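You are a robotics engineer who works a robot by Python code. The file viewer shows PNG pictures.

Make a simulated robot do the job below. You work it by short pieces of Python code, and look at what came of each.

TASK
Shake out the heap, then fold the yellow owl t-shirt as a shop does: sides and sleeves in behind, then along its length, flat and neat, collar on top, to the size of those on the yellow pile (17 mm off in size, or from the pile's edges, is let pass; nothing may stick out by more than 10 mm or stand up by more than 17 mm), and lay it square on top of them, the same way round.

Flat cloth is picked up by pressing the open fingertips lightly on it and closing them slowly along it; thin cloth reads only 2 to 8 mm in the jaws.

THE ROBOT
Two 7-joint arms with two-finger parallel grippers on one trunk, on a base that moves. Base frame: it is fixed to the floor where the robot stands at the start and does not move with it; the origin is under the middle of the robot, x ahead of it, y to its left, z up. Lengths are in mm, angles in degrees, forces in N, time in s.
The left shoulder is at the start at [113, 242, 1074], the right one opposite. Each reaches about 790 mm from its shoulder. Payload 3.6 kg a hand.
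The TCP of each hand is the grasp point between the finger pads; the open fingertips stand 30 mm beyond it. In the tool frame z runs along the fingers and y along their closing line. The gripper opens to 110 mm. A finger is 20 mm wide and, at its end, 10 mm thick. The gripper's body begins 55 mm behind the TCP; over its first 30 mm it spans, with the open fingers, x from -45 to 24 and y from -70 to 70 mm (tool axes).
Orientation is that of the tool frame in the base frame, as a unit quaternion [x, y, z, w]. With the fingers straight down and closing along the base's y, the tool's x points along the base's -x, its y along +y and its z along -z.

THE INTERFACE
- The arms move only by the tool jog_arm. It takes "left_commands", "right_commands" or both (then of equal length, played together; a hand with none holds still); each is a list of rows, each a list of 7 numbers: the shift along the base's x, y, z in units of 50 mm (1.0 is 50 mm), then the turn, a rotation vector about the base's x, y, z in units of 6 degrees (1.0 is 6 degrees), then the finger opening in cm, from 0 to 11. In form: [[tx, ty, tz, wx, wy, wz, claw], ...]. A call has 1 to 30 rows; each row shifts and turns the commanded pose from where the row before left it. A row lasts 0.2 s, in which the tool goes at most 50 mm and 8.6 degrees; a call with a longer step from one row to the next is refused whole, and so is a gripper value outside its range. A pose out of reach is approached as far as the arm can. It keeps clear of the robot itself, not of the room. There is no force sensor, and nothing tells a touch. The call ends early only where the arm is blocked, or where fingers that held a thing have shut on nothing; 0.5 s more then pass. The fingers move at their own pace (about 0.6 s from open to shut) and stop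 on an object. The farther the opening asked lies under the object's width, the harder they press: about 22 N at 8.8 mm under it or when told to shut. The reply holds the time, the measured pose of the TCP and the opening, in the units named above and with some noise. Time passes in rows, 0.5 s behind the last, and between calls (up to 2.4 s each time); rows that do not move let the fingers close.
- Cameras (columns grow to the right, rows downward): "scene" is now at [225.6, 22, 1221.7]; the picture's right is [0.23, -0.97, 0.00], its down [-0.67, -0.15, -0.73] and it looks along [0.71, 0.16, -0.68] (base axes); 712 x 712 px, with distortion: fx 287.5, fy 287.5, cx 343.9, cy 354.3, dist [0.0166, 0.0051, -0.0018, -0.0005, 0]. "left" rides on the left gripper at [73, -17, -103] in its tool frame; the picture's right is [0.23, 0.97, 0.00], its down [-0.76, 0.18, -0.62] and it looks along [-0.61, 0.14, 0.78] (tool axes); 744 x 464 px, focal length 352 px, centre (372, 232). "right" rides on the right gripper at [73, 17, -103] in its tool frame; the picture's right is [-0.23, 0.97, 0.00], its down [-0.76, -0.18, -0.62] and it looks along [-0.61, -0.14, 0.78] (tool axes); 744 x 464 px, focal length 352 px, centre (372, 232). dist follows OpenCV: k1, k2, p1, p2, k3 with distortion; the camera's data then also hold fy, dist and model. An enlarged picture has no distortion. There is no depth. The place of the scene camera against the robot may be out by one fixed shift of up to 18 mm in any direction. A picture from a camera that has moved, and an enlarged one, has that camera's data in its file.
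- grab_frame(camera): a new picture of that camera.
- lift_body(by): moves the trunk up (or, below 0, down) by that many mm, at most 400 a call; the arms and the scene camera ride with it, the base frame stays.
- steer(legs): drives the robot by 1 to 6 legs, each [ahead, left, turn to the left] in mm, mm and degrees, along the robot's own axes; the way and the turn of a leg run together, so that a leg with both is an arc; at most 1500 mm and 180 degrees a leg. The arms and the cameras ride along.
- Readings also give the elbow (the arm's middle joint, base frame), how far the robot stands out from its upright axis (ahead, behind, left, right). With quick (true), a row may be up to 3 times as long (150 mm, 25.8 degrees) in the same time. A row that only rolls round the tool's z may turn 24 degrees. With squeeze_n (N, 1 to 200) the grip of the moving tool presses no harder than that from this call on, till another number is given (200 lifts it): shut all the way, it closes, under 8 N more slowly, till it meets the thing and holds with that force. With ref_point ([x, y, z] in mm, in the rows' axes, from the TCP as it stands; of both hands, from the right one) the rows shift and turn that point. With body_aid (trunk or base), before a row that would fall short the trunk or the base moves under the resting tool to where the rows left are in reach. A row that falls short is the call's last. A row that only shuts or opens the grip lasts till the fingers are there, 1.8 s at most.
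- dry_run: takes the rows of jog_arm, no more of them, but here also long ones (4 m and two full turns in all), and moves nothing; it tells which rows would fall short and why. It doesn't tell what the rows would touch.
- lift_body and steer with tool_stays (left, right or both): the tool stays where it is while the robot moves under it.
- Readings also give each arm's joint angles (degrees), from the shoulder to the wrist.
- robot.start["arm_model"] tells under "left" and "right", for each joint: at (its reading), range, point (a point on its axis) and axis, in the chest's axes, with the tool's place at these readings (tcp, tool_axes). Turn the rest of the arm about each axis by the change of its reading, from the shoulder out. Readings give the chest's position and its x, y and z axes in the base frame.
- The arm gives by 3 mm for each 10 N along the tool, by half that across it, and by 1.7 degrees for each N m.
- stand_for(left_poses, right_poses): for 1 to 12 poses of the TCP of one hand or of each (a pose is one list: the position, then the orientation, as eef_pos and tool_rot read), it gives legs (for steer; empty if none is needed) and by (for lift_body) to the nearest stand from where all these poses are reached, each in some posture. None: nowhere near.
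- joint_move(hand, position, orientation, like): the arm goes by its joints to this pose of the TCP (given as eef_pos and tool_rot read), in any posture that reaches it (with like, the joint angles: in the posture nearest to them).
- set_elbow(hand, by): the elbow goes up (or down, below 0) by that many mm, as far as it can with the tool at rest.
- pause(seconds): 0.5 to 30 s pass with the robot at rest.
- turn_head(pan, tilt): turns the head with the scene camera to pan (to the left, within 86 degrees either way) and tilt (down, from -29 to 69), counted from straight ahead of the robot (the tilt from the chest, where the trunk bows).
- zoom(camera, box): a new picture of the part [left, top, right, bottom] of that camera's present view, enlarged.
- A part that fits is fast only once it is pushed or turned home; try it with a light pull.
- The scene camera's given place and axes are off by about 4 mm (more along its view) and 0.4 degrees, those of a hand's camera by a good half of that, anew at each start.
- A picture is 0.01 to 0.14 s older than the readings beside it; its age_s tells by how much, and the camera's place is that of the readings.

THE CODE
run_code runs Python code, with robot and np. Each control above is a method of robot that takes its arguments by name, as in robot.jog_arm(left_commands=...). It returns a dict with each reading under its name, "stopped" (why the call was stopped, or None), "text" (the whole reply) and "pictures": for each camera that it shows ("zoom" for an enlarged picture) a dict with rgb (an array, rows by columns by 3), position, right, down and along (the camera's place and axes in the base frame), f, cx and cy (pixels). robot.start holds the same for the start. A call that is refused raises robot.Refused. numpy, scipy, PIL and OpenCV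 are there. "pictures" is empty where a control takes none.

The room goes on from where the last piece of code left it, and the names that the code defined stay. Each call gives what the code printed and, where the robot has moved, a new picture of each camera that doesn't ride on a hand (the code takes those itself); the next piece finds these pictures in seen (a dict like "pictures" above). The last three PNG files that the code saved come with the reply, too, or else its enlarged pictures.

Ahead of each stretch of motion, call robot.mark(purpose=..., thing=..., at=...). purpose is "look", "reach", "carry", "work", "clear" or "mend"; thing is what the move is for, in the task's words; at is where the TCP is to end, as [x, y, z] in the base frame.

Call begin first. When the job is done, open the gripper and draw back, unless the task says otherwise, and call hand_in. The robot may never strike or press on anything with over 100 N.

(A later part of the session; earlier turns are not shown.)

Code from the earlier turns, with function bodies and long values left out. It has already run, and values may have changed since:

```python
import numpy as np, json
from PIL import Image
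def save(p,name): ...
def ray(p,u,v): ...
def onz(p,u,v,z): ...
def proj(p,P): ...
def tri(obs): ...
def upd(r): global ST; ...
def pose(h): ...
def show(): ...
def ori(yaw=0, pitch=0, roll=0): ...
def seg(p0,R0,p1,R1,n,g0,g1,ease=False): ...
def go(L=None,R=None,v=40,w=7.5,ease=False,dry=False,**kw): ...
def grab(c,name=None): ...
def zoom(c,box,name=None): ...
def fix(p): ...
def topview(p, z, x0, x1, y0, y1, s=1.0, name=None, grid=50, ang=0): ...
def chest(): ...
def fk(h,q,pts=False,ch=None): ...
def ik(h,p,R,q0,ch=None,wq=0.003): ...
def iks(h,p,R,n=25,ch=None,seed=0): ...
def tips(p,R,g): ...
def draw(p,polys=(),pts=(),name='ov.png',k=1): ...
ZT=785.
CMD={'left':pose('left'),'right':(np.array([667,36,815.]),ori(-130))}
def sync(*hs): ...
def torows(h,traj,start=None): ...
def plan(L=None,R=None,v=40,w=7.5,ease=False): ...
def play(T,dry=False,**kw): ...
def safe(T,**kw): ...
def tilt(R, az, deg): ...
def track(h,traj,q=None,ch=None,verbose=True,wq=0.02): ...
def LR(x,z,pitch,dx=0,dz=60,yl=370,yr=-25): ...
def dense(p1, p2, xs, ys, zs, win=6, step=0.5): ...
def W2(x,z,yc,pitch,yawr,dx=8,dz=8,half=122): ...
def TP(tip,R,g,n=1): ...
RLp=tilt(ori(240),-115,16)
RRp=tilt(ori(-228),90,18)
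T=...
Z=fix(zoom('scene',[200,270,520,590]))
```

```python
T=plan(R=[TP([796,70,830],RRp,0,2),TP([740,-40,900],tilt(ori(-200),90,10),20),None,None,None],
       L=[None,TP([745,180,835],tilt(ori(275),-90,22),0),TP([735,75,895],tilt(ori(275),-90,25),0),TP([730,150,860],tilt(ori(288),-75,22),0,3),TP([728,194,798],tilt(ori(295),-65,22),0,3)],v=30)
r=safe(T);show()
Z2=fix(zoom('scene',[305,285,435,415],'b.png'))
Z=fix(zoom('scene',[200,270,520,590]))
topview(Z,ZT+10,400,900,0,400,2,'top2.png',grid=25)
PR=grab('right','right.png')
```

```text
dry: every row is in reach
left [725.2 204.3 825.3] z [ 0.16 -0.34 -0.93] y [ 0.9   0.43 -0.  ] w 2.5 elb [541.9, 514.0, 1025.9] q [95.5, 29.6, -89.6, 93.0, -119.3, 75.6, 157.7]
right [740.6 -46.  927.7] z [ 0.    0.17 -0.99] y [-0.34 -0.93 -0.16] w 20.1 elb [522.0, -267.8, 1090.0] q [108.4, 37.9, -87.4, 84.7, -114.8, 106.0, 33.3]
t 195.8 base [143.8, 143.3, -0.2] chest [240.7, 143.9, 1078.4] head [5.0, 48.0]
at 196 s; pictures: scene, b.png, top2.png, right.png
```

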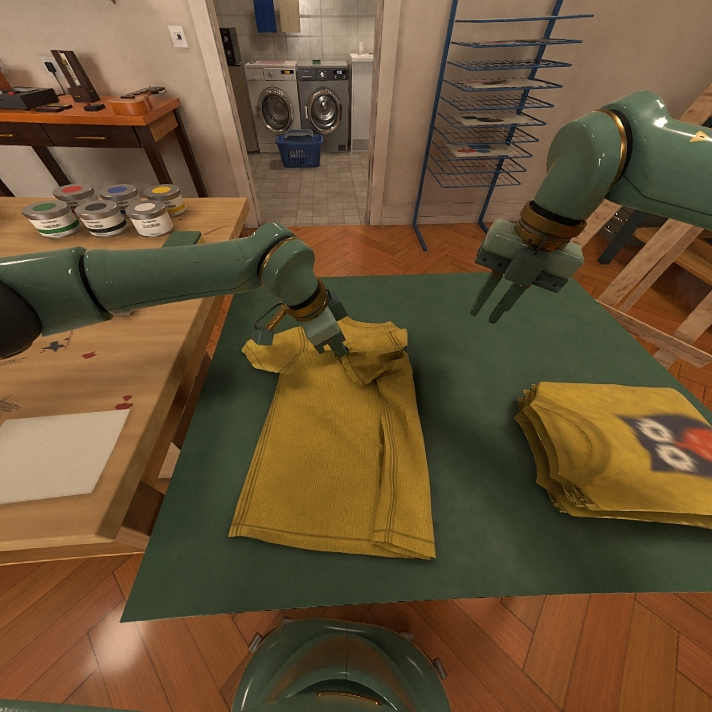

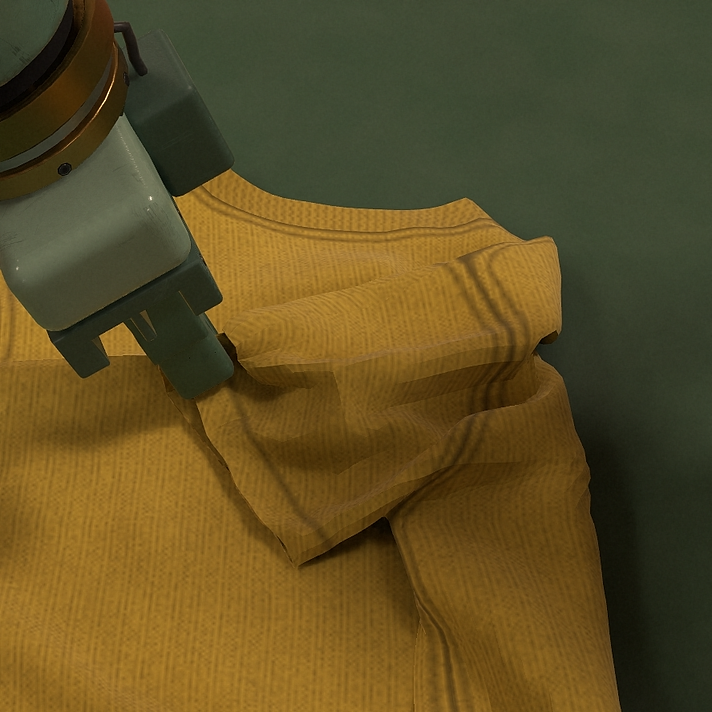

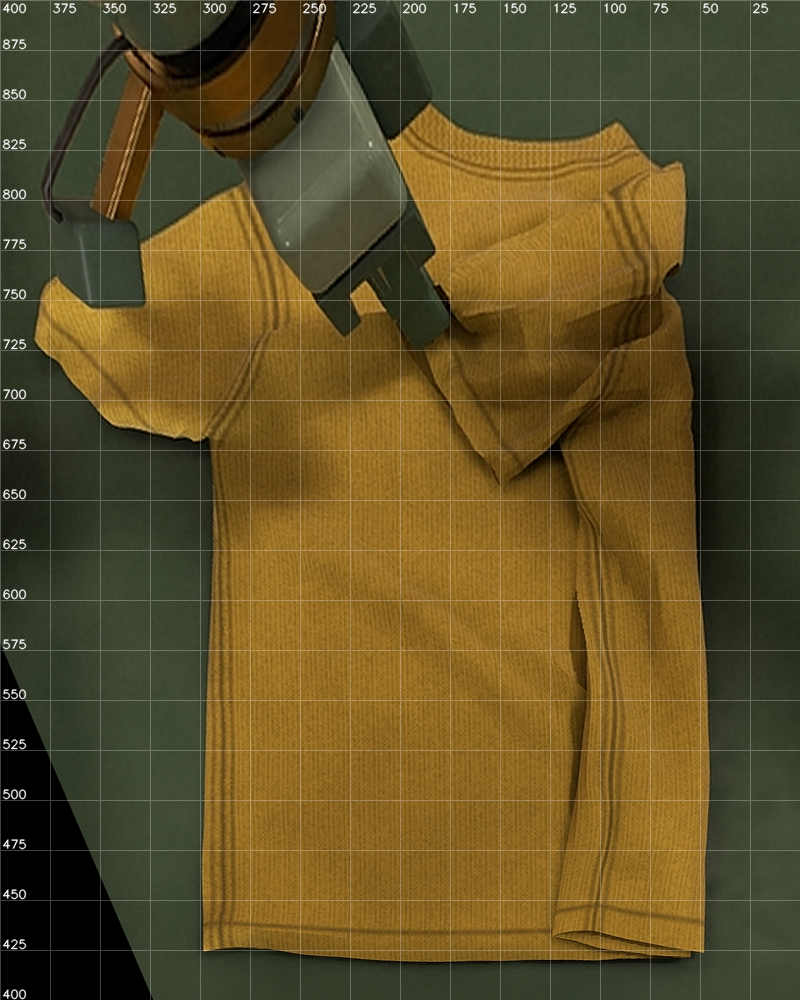

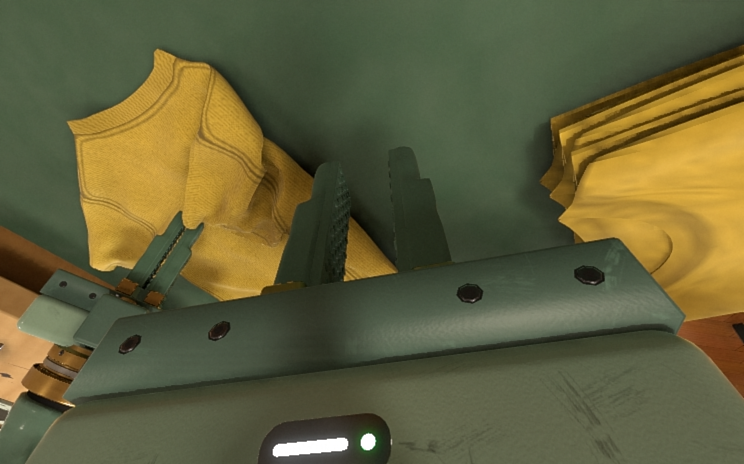

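```python
Re=tilt(ori(288),-72,22)
robot.mark(purpose='clear',thing='right sleeve',at=[730,300,900])
T=plan(L=[TP([736,201,794],Re,0,3),TP([736,201,794],Re,16,2),TP([733,215,822],Re,20,2),TP([726,300,880],tilt(ori(245),-70,12),34)],v=30)
r=safe(T);show()
Z2=fix(zoom('scene',[305,285,435,415],'b.png'))
Z=fix(zoom('scene',[200,270,520,590]))
topview(Z,ZT+10,400,900,0,400,2,'top2.png',grid=25)
ZR=zoom('right',[60,30,400,290],'zr.png')
```

```text
dry: every row is in reach
left [725.6 305.7 909. ] z [ 0.07 -0.19 -0.98] y [ 0.9  -0.41  0.15] w 35.0 elb [519.1, 559.2, 1103.1] q [112.3, 39.2, -96.2, 93.6, -108.5, 91.2, 91.5]
right [740.7 -46.  927.5] z [ 0.    0.17 -0.99] y [-0.34 -0.93 -0.16] w 20.1 elb [522.0, -267.1, 1089.8] q [108.4, 37.9, -87.4, 84.7, -114.8, 106.0, 33.3]
t 199.7 base [143.8, 143.3, -0.2] chest [240.8, 143.8, 1078.3] head [5.0, 48.0]
at 200 s; pictures: scene, b.png, top2.png, zr.png
```

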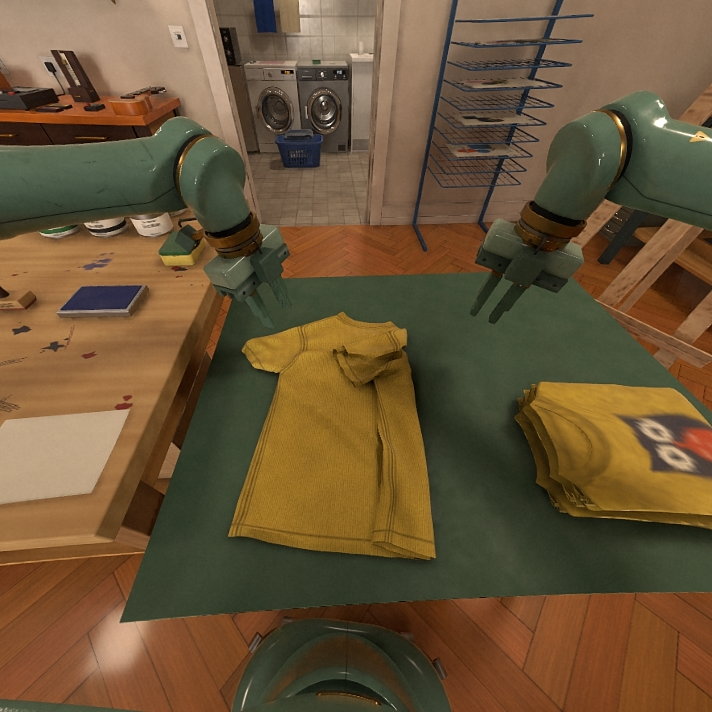

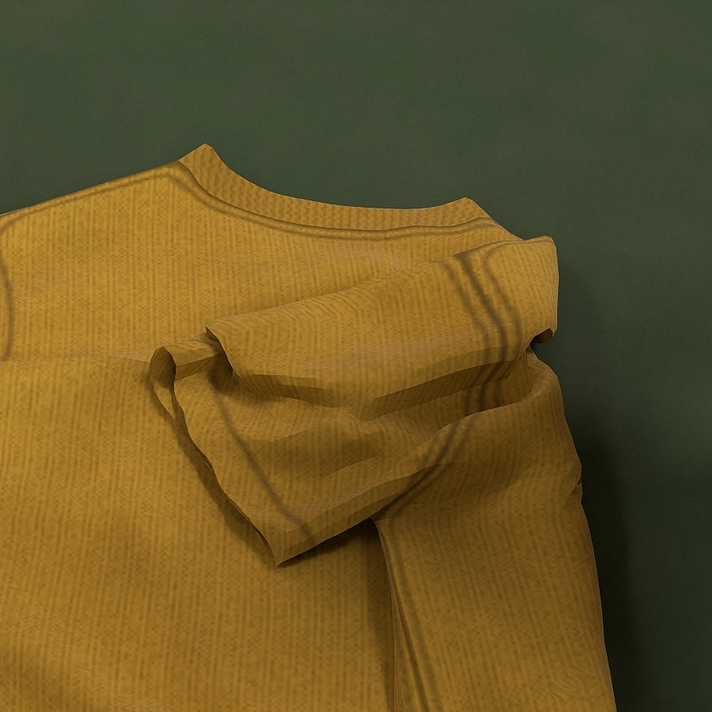

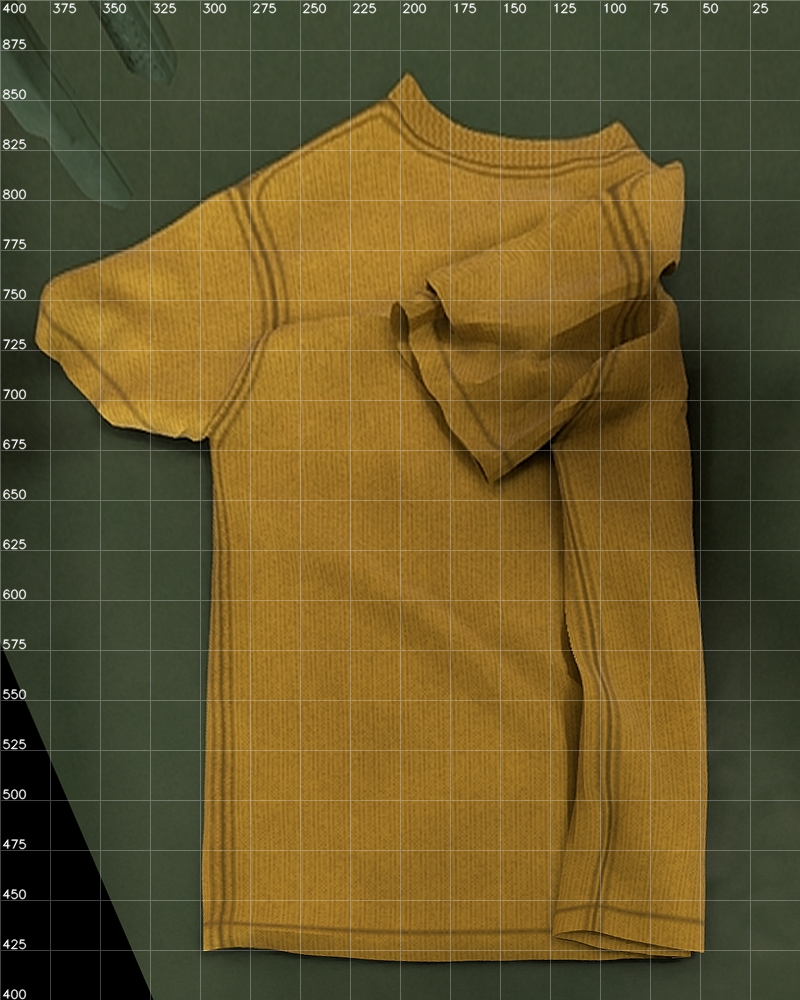

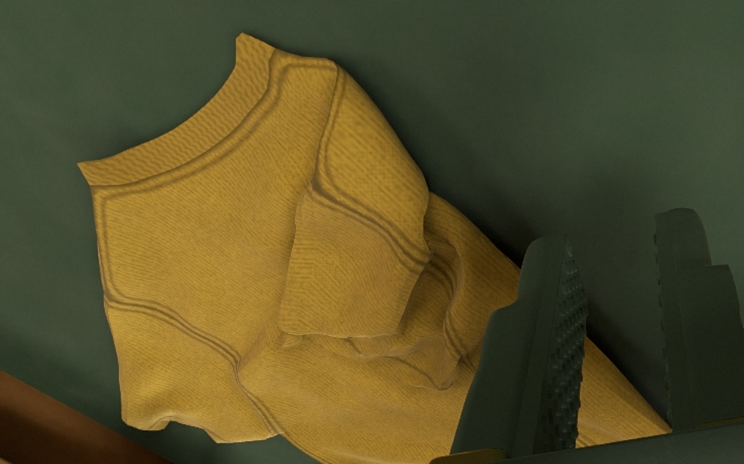

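```python
for n,a,b in[('neck R',(243,33),(469,197)),('neck L',(78,163),(206,144)),('sh pt',(316,188),(463,257)),('cuff top',(281,333),(207,327)),('under end',(446,390),(277,566)),('L sh',(107,303),(0,217)),('fold top',(337,64),(552,238)),('armhole mid',(425,265),(500,352))]:
    print(n,tri([(ZR,*a),(Z2,*b)]))
```

```text
neck R (array([842.4,  88.3, 789.9]), [1.7, 1.7])
neck L (array([849.9, 193.9, 803.8]), [1.2, 1.2])
sh pt (array([786.6,  95.5, 811.8]), [0.2, 0.2])
cuff top (array([743.9, 184.6, 811.2]), [0.2, 0.2])
under end (array([661.1, 155.7, 790.2]), [1.0, 1.0])
L sh (array([801.9, 268.4, 804.1]), [0.0, 0.0])
fold top (array([814.6,  58.8, 796.9]), [0.8, 0.8])
armhole mid (array([738.2,  83.1, 812.5]), [1.2, 1.2])
at 200 s; pictures: none, as the robot has not moved
```

```python
RLb=tilt(ori(212),-58,5);RRb=tilt(ori(-180),-90,5)
robot.mark(purpose='reach',thing='left side and sleeve of the t-shirt',at=[447,295,815])
T=plan(L=[TP([724,345,870],tilt(ori(225),-62,8),34),TP([722,372,845],RLb,34)],R=[TP([560,100,890],ori(-185),30),TP([447,293,845],RRb,34)],v=40)
r=safe(T);show()
PL=grab('left');PR=grab('right')
Image.fromarray(np.vstack([PL['rgb'],PR['rgb']])).save('hands.png')
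a=topview(PL,790,660,790,310,430,4,grid=20);b=topview(PR,788,390,520,240,360,4,grid=20)
Image.fromarray(np.hstack([a,b])).save('t2.png')
```

```text
dry: every row is in reach
left [722.5 374.7 875.2] z [ 0.04 -0.07 -1.  ] y [ 0.53 -0.84  0.08] w 35.0 elb [501.9, 582.1, 1107.7] q [115.0, 44.0, -105.7, 93.6, -109.3, 90.7, 53.3]
right [447.8 295.1 873.3] z [ 0.   -0.09 -1.  ] y [-0.   -1.    0.09] w 34.1 elb [541.1, 38.2, 1070.1] q [104.6, -20.5, -91.6, 94.6, -126.2, 114.0, 77.4]
t 203.2 base [143.8, 143.3, -0.2] chest [240.6, 144.3, 1078.4] head [5.0, 48.0]
at 203 s; pictures: scene, hands.png, t2.png
```

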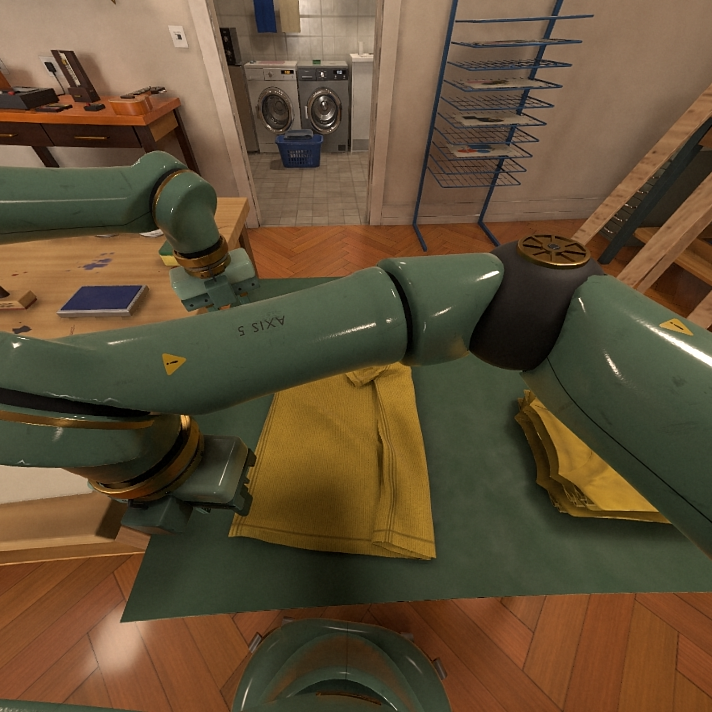

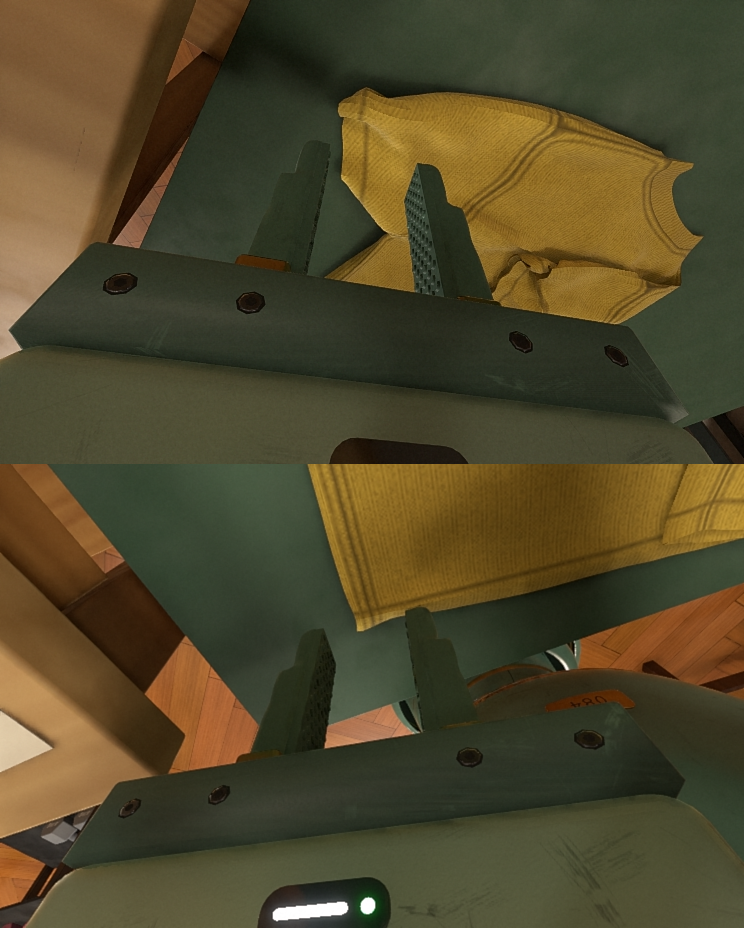

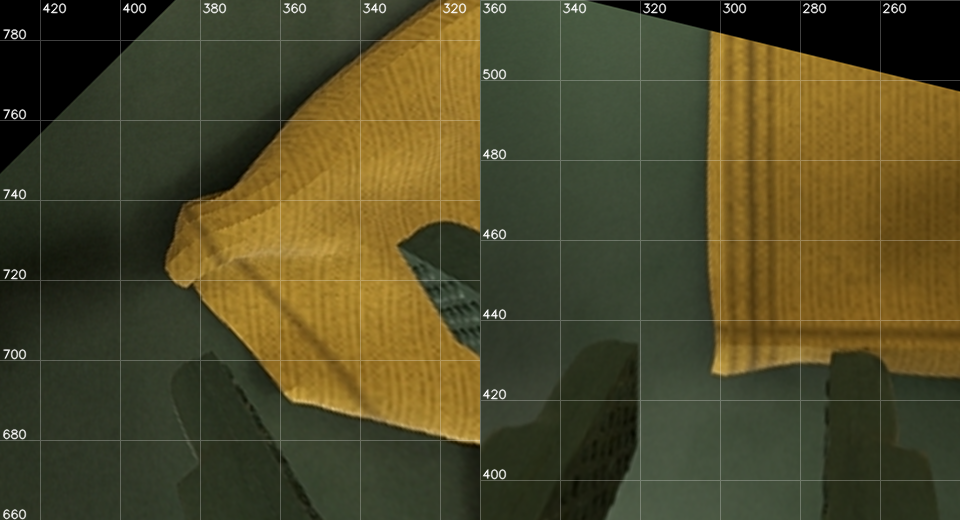

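```python
RLb=tilt(ori(218),128,7)
T=plan(L=[TP([723,375,812],RLb,34,2),TP([723,375,786],RLb,34,3),TP([727,370,785],RLb,0,6),(None,None,0,1)],
       R=[TP([446,294,805],RRb,32),TP([446,294,783],RRb,32),TP([446,285,782],RRb,0),(None,None,0,1)],v=35)
r=safe(T);show();print(CMD['left'][0],CMD['right'][0])
PL=grab('left');PR=grab('right')
Image.fromarray(np.vstack([PL['rgb'],PR['rgb']])).save('hands.png')
Z=fix(zoom('scene',[200,270,520,590]))
topview(Z,ZT+10,400,900,0,400,2,'top2.png',grid=25)
```

```text
dry: every row is in reach
left [730.5 367.7 815.7] z [-0.08  0.1  -0.99] y [ 0.61 -0.78 -0.12] w 3.1 elb [537.0, 532.0, 1088.1] q [110.3, 33.1, -111.2, 82.1, -112.3, 95.3, 56.6]
right [446.4 288.2 813.2] z [ 0.   -0.08 -1.  ] y [ 0.   -1.    0.08] w 2.8 elb [540.9, 32.0, 1033.9] q [98.0, -19.4, -98.5, 95.0, -129.8, 108.0, 80.2]
t 205.8 base [143.8, 143.4, -0.2] chest [240.3, 144.2, 1078.4] head [5.0, 48.0]
[729.25090779 367.11896941 814.77638455] [446.         287.61467228 811.88584094]
at 206 s; pictures: scene, hands.png, top2.png
```

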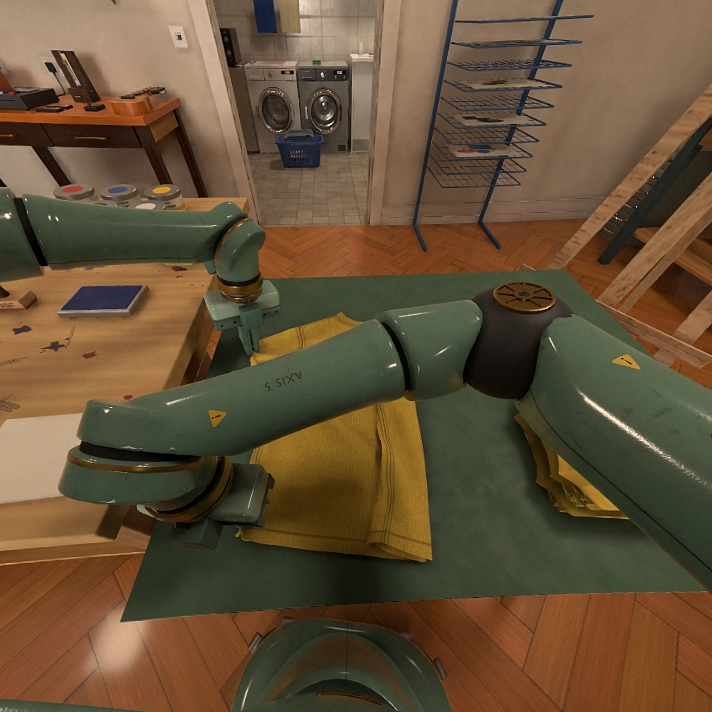

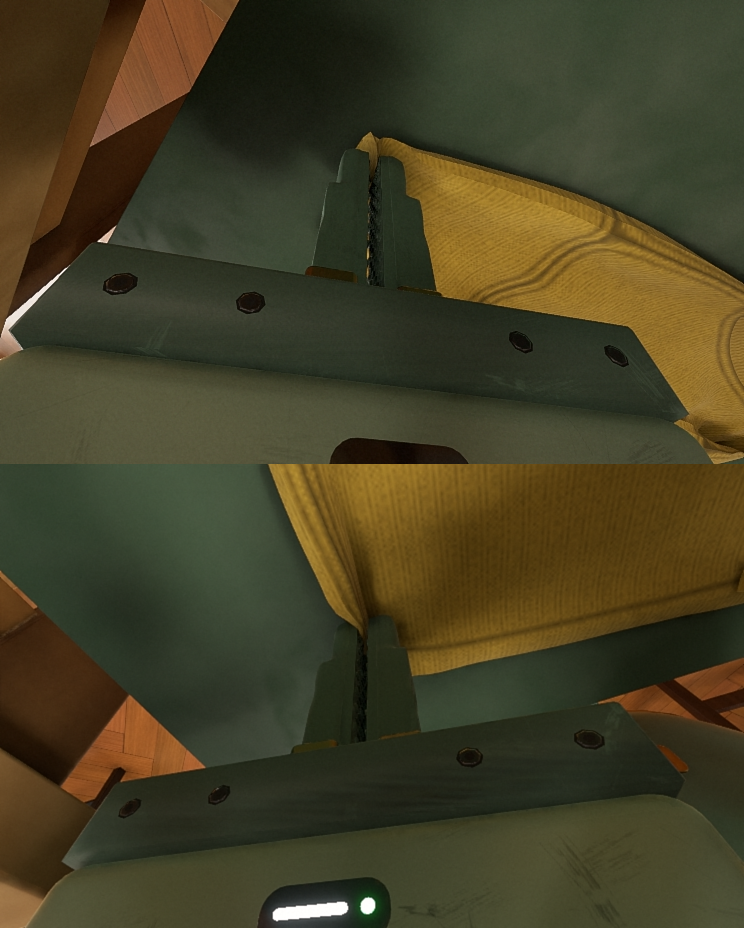

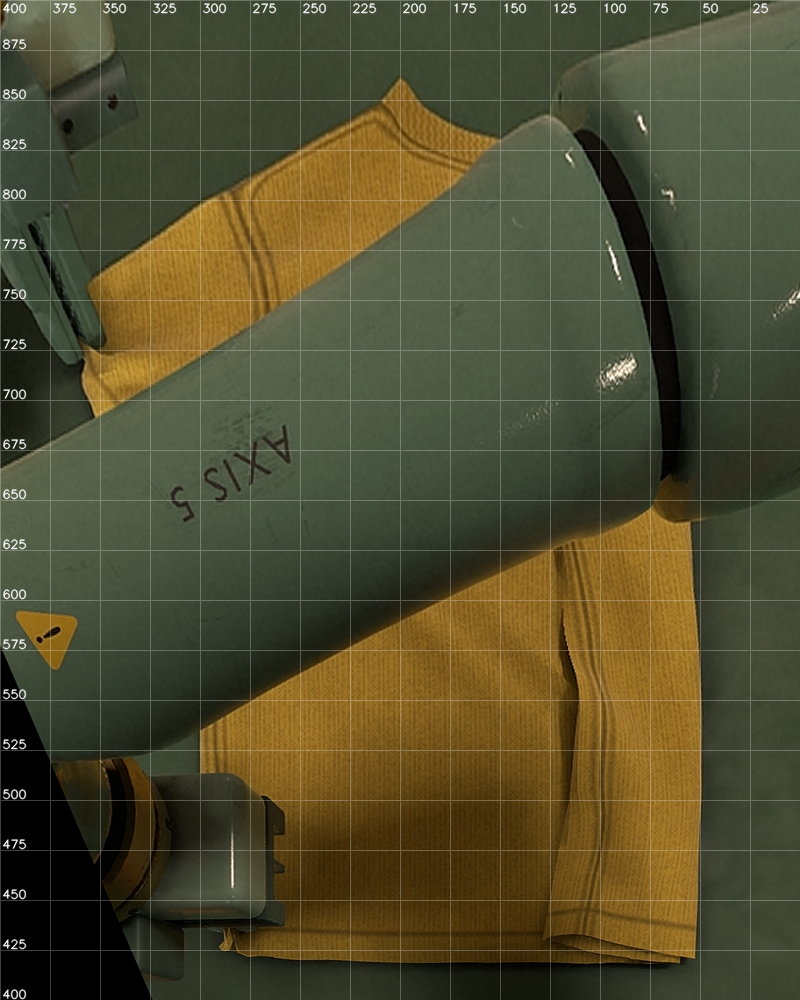

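```python
robot.mark(purpose='work',thing='left side and sleeve: fold in',at=[720,118,847])
Rw=[TP([446,271,808],tilt(ori(-180),-90,4),0,3),TP([446,228,831],tilt(ori(-180),90,3),0,3),TP([446,190,817],tilt(ori(-180),90,15),0,3),TP([446,171,796],tilt(ori(-180),90,25),0,3)]
Lw=[TP([728,337,848],tilt(ori(205),100,6),0),TP([728,246,895],tilt(ori(180),60,12),0),TP([728,167,866],tilt(ori(157),55,18),0),TP([728,127,818],tilt(ori(146),56,24),0)]
r=safe(plan(L=Lw,R=Rw,v=30));show()
Z=fix(zoom('scene',[200,270,520,590],'a.png'))
PL=grab('left');PR=grab('right')
Image.fromarray(np.vstack([PL['rgb'],PR['rgb']])).save('hands.png')
topview(Z,ZT+10,400,900,0,400,2,'top2.png',grid=25)
```

```text
dry: every row is in reach
left [723.1 117.4 845.4] z [ 0.22  0.33 -0.92] y [-0.51 -0.76 -0.4 ] w 2.8 elb [558.0, 298.2, 1116.8] q [116.1, -11.5, -118.7, 64.9, -115.4, 99.1, 9.7]
right [447.1 157.2 821.9] z [-0.    0.42 -0.91] y [-0.   -0.91 -0.42] w 2.8 elb [537.9, -197.0, 972.1] q [85.3, 23.7, -92.6, 138.3, -145.6, 87.5, 89.2]
t 209.1 base [143.8, 143.3, -0.2] chest [240.6, 144.0, 1078.4] head [5.0, 48.0]
at 209 s; pictures: scene, a.png, hands.png, top2.png
```

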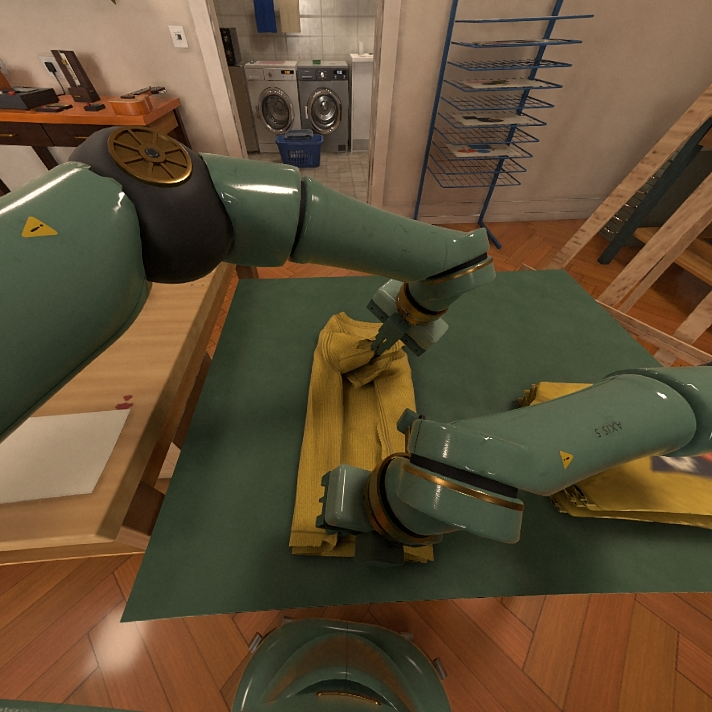

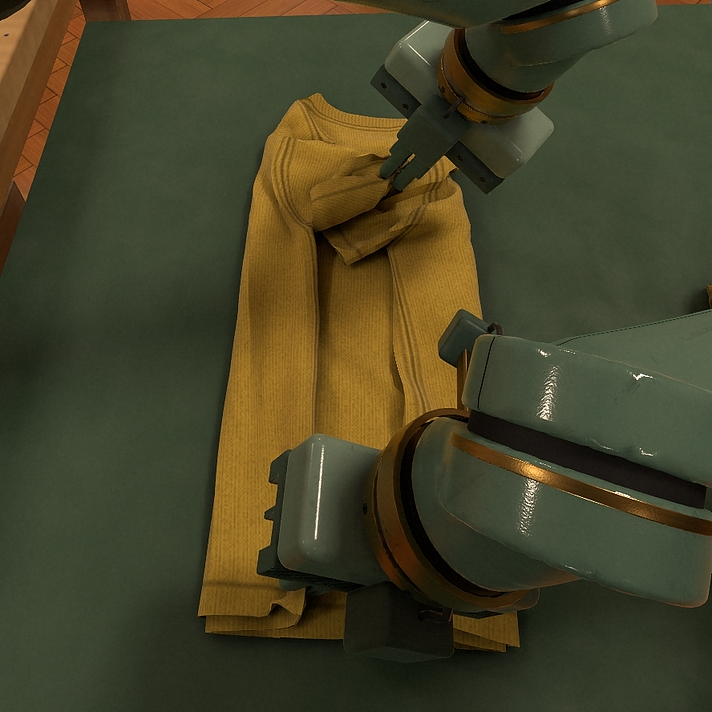

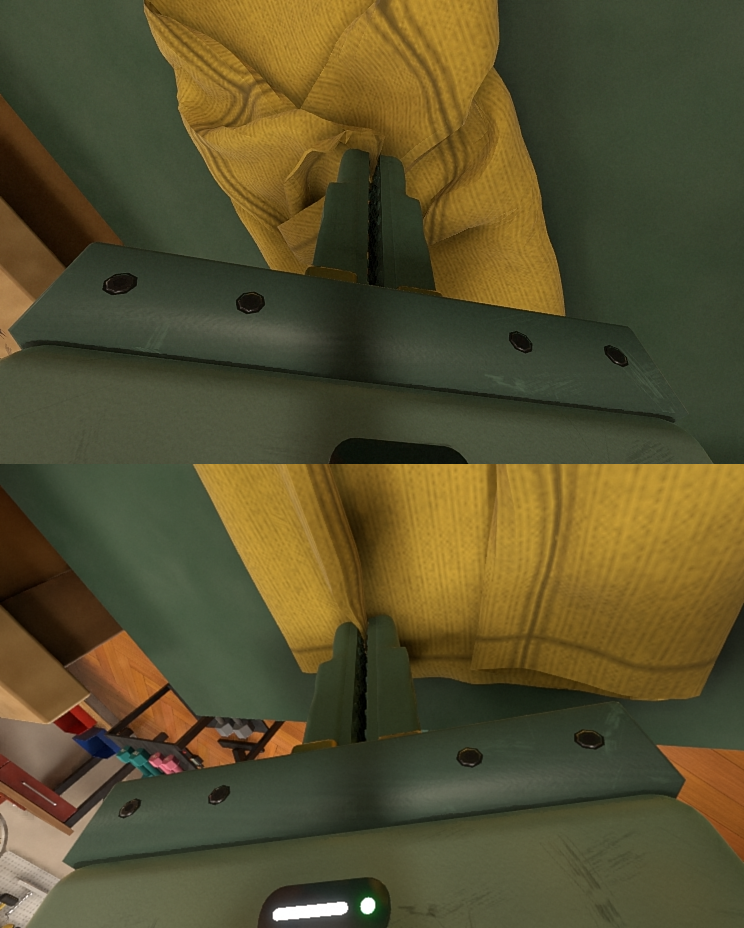

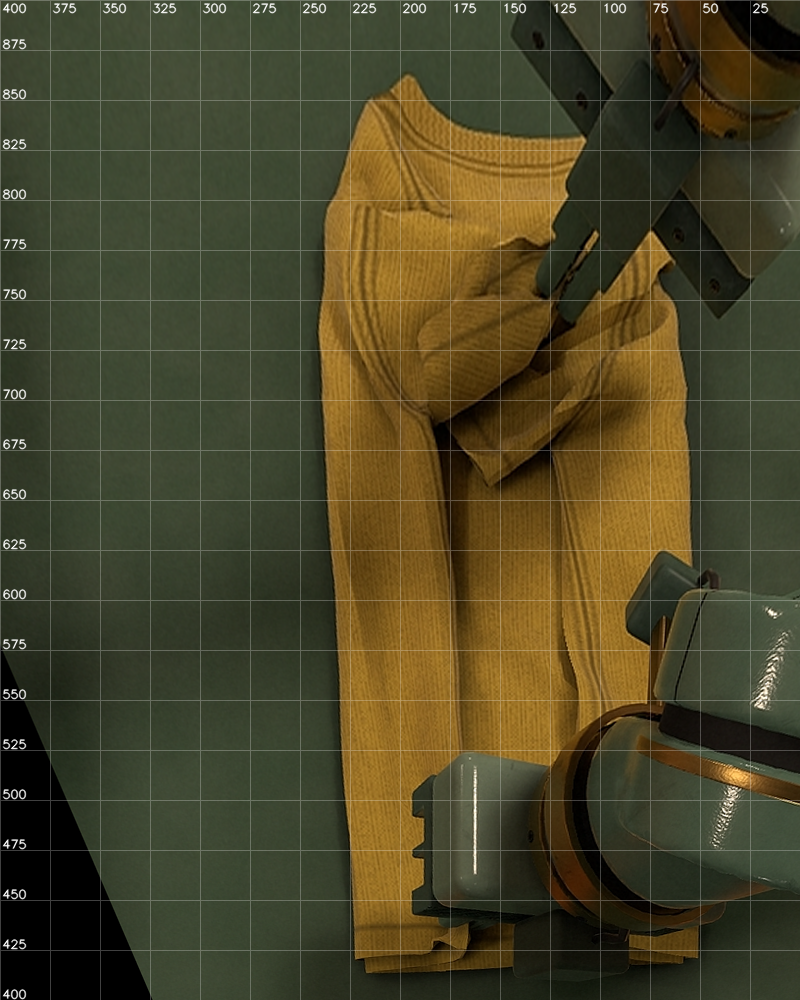

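```python
Z2=fix(zoom('scene',[300,295,410,405],'b.png'));ZL=zoom('left',[130,0,560,270],'zl.png')
```

```text
at 209 s; pictures: b.png, zl.png
```

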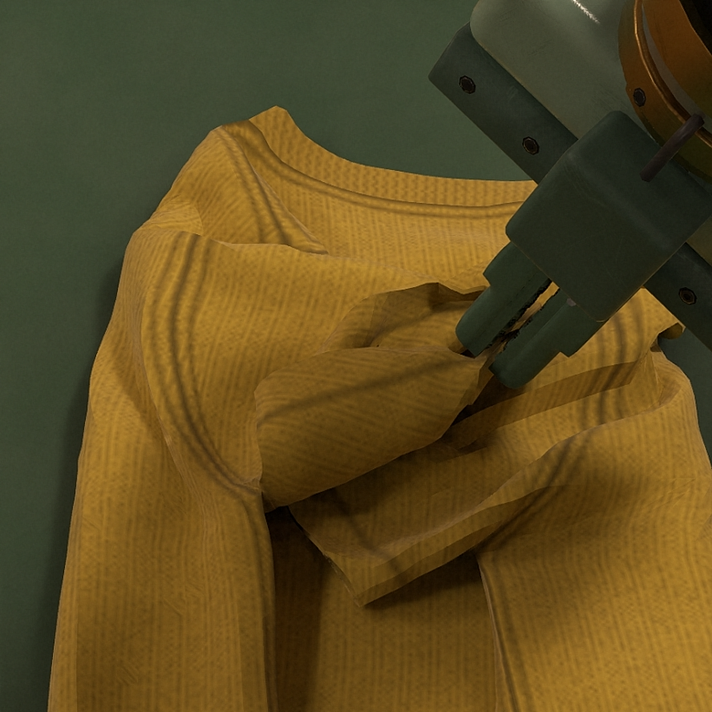

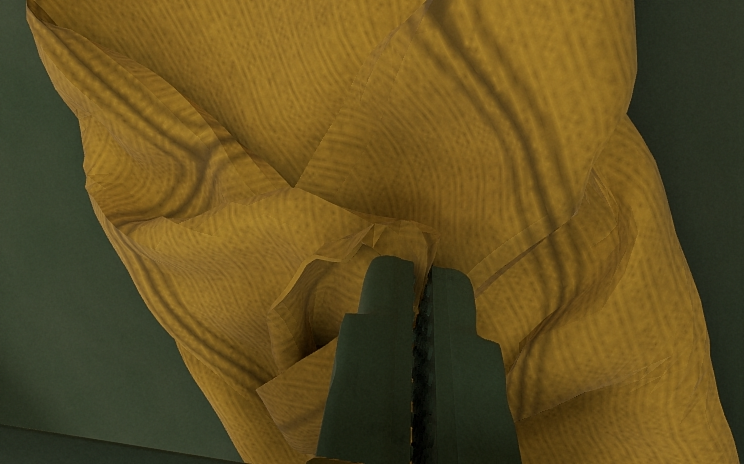

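```python
T=plan(L=[TP([743,120,816],tilt(ori(200),85,30),0,8)],v=30)
r=safe(T);show()
Z2=fix(zoom('scene',[300,295,410,405],'b.png'));ZL=zoom('left',[130,0,560,270],'zl.png')
```

```text
dry: left hand would fall short: row 7, 8 (row 7: joint 2, 5 at its end (1 is at the shoulder); short by 3.0 mm and 3.0 degrees; the last pose is in reach with the trunk moved by -150.0 mm; with body_aid the robot looks for a place from which the rows are in reach)
Traceback (most recent call last):
  File "code88", line 3, in <module>
    r=safe(T);show()
  File "code14", line 42, in safe
    if not play(T,dry=True): raise RuntimeError('dry run falls short')
                             ^^^^^^^^^^^^^^^^^^^^^^^^^^^^^^^^^^^^^^^^^
RuntimeError: dry run falls short
at 209 s; pictures: scene
```

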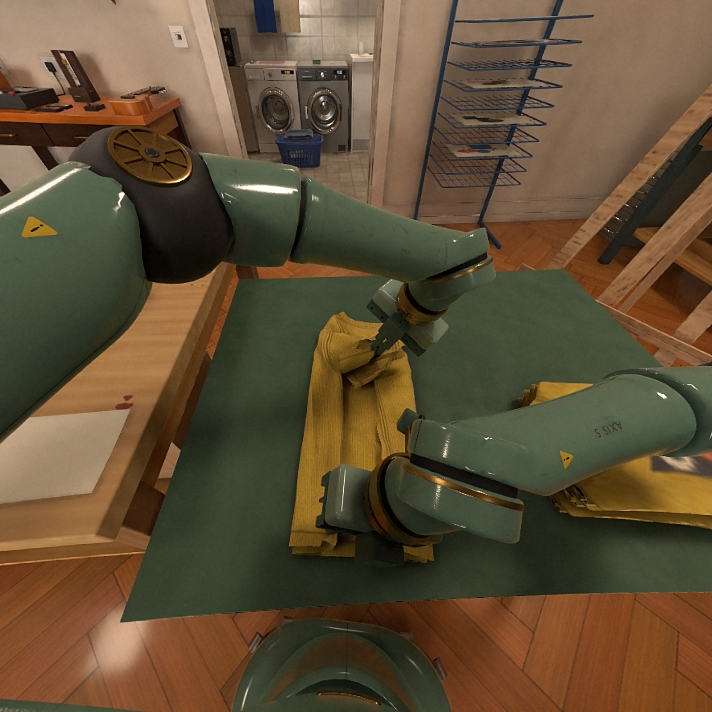

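```python
T=plan(L=[TP([743,120,816],tilt(ori(200),48,30),0,8)],v=30)
r=safe(T);show()
Z2=fix(zoom('scene',[300,295,410,405],'b.png'));ZL=zoom('left',[130,0,560,270],'zl.png')
```

```text
dry: every row is in reach
left [735.1 109.3 842.1] z [ 0.34  0.37 -0.87] y [ 0.39 -0.89 -0.23] w 2.8 elb [556.1, 287.9, 1103.1] q [113.3, -13.3, -116.9, 63.6, -126.7, 102.0, 65.9]
right [447.  157.3 821.9] z [-0.    0.42 -0.91] y [-0.   -0.91 -0.42] w 2.8 elb [537.9, -197.0, 972.1] q [85.4, 23.5, -92.6, 138.3, -145.5, 87.5, 89.2]
t 211.1 base [143.8, 143.3, -0.2] chest [240.7, 143.8, 1078.4] head [5.0, 48.0]
at 211 s; pictures: scene, b.png, zl.png
```

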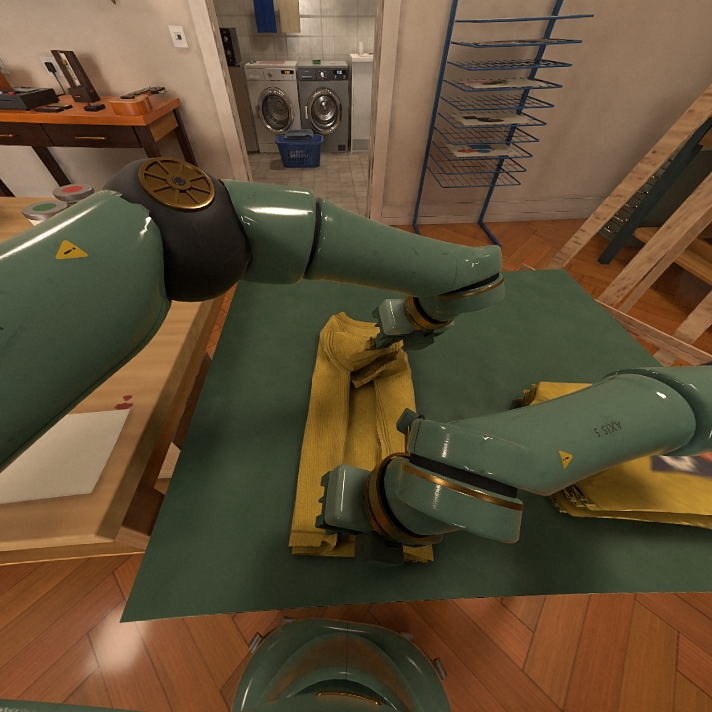

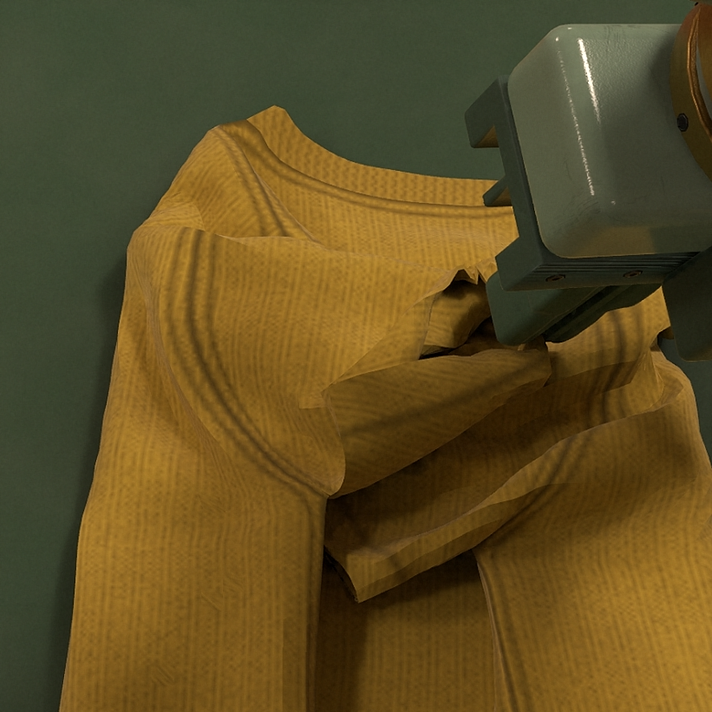

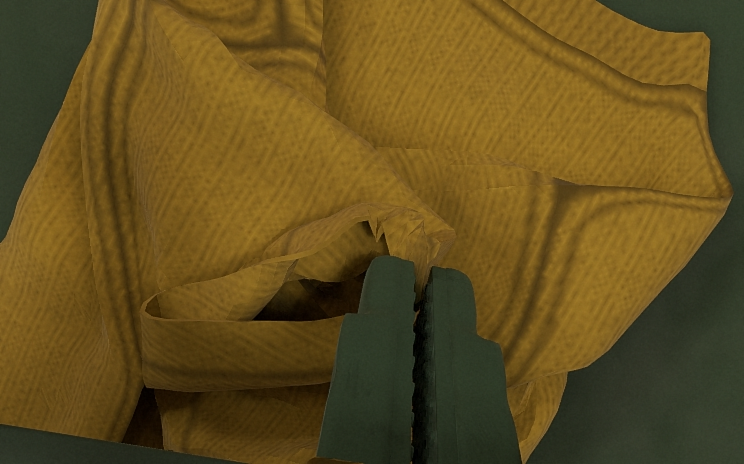

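```python
robot.mark(purpose='clear',thing='left side and sleeve',at=[715,200,930])
Rl=CMD['left'][1];Rr=CMD['right'][1]
Lw=[TP([741,122,815],Rl,16,2),TP([736,112,826],Rl,18,2),TP([725,125,870],tilt(ori(190),48,15),26,2),TP([715,215,900],tilt(ori(170),-90,8),30,3)]
Rw=[TP([446,170,796],Rr,16),TP([448,154,800],tilt(ori(-180),90,20),16),TP([480,120,860],tilt(ori(-175),90,8),30),TP([540,-10,900],ori(-170),30)]
r=safe(plan(L=Lw,R=Rw,v=35));show()
Z2=fix(zoom('scene',[300,295,420,415],'b.png'));ZL=zoom('left',[250,0,620,230],'zl.png')
Z=fix(zoom('scene',[200,270,520,590]))
topview(Z,ZT+10,400,900,0,400,2,'top2.png',grid=25)
```

```text
dry: every row is in reach
left [716.9 219.7 929.6] z [-0.   -0.15 -0.99] y [-0.17 -0.97  0.14] w 29.1 elb [551.9, 486.1, 1130.0] q [116.9, 24.0, -99.1, 86.0, -103.4, 94.9, 22.1]
right [541.  -10.9 928.8] z [-0.  0. -1.] y [ 0.18 -0.98 -0.  ] w 30.1 elb [496.9, -297.0, 1115.0] q [115.1, 44.7, -90.8, 131.9, -115.6, 109.1, 41.7]
t 214.0 base [143.8, 143.3, -0.2] chest [240.6, 143.8, 1078.4] head [5.0, 48.0]
at 214 s; pictures: scene, b.png, zl.png, top2.png
```

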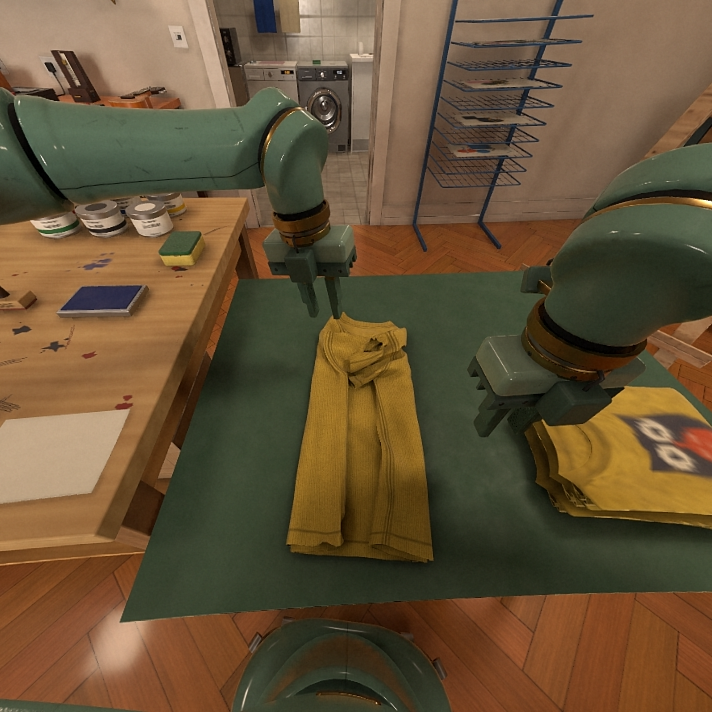

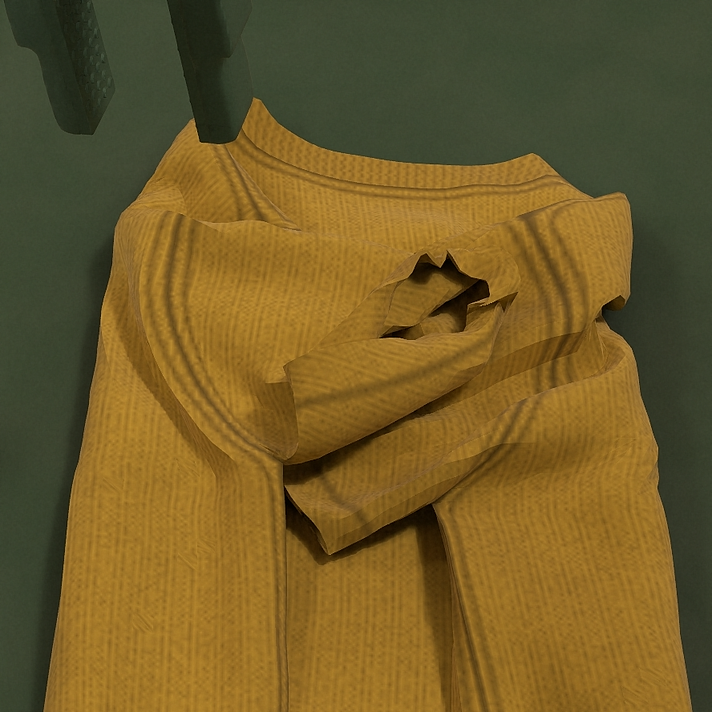

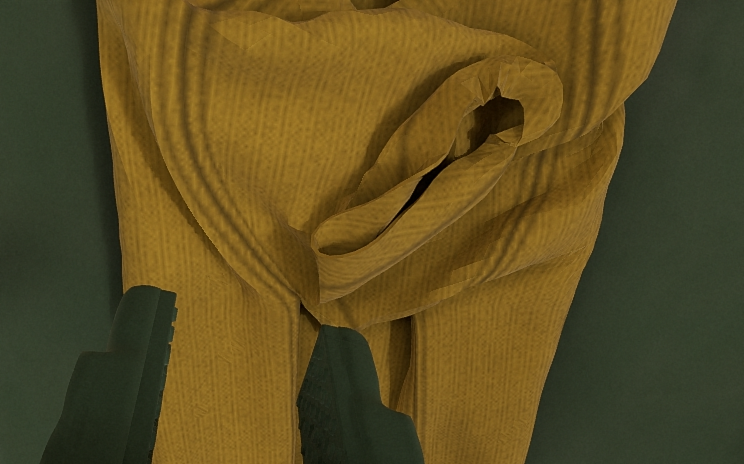

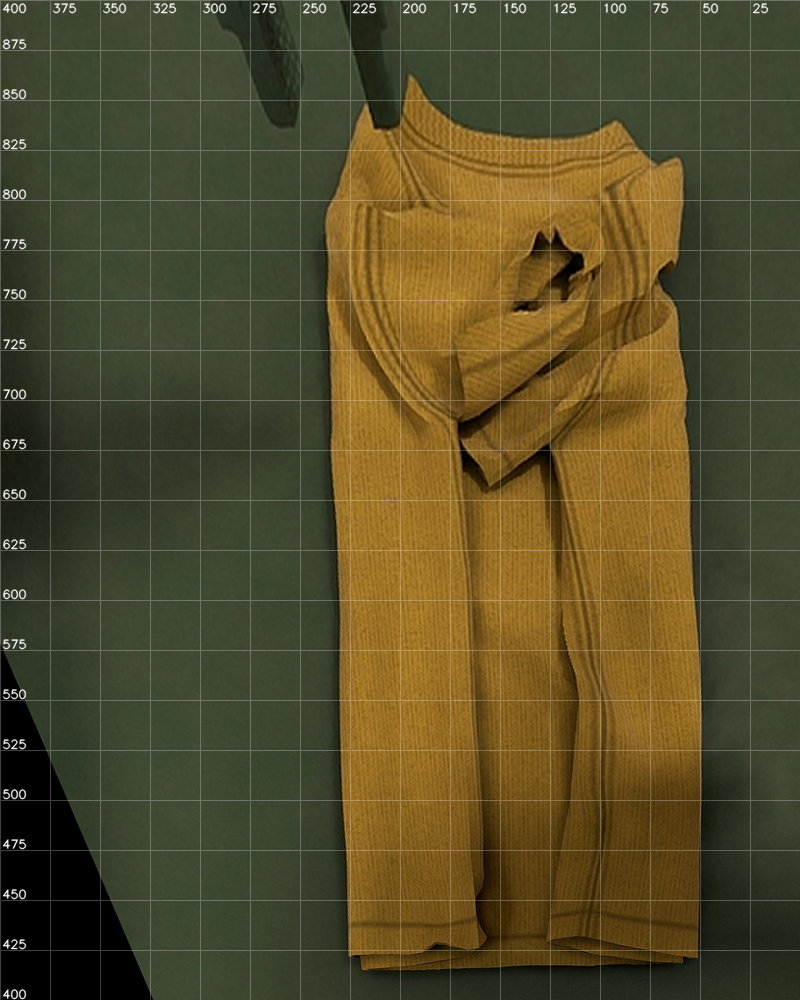

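```python
def shifted(p,d):
    q=dict(p);q['position']=np.array(p['position'],float)+d;return q
ZLs=shifted(ZL,np.array([2,-8,4.]))
for n,a,b in[('under end',(312,238),(285,366)),('armpit',(300,300),(281,461)),('top in',(497,93),(440,267)),('top out',(517,148),(504,310)),('wall mid',(400,218),(385,338)),('L armhole top',(185,5),(180,213))]:
    print(n,tri([(ZLs,*a),(Z2,*b)]))
```

```text
under end (array([710.4, 171.5, 816.1]), [0.7, 0.7])
armpit (array([682.9, 170.3, 804.2]), [1.0, 1.0])
top in (array([754.5, 123.8, 819.8]), [2.2, 2.2])
top out (array([739.3, 106.4, 815.1]), [1.4, 1.4])
wall mid (array([719.1, 143.2, 821.1]), [1.0, 1.0])
L armhole top (array([772.8, 212. , 818. ]), [0.4, 0.4])
at 214 s; pictures: none, as the robot has not moved
```

```python
robot.mark(purpose='work',thing='left sleeve: smooth it flat',at=[676,136,826])
Rs=tilt(ori(208),30,20)
T=plan(L=[TP([748,176,840],Rs,20),TP([744,174,806],Rs,20,3),TP([715,158,802],Rs,20,4),TP([684,140,797],Rs,20,4),TP([684,140,793],Rs,20,2),TP([684,160,840],tilt(ori(200),30,10),24,2),TP([715,215,900],tilt(ori(180),-90,8),30,2)],v=35)
r=safe(T);show()
Z2=fix(zoom('scene',[300,295,420,415],'b.png'));ZL=zoom('left',[250,0,620,230],'zl.png')
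Z=fix(zoom('scene',[200,270,520,590]))
topview(Z,ZT+10,400,900,0,400,2,'top2.png',grid=25)
```

```text
dry: every row is in reach
left [717.2 218.9 929.6] z [ 0.   -0.14 -0.99] y [ 0.   -0.99  0.14] w 30.1 elb [552.9, 484.0, 1127.1] q [116.3, 23.8, -98.2, 85.8, -104.7, 96.1, 31.7]
right [540.7 -10.9 929.1] z [-0.  0. -1.] y [ 0.18 -0.98 -0.  ] w 30.1 elb [497.0, -297.1, 1116.0] q [115.2, 44.7, -90.9, 132.0, -115.7, 109.2, 41.9]
t 219.6 base [143.8, 143.3, -0.2] chest [240.8, 143.7, 1078.3] head [5.0, 48.0]
at 220 s; pictures: scene, b.png, zl.png, top2.png
```

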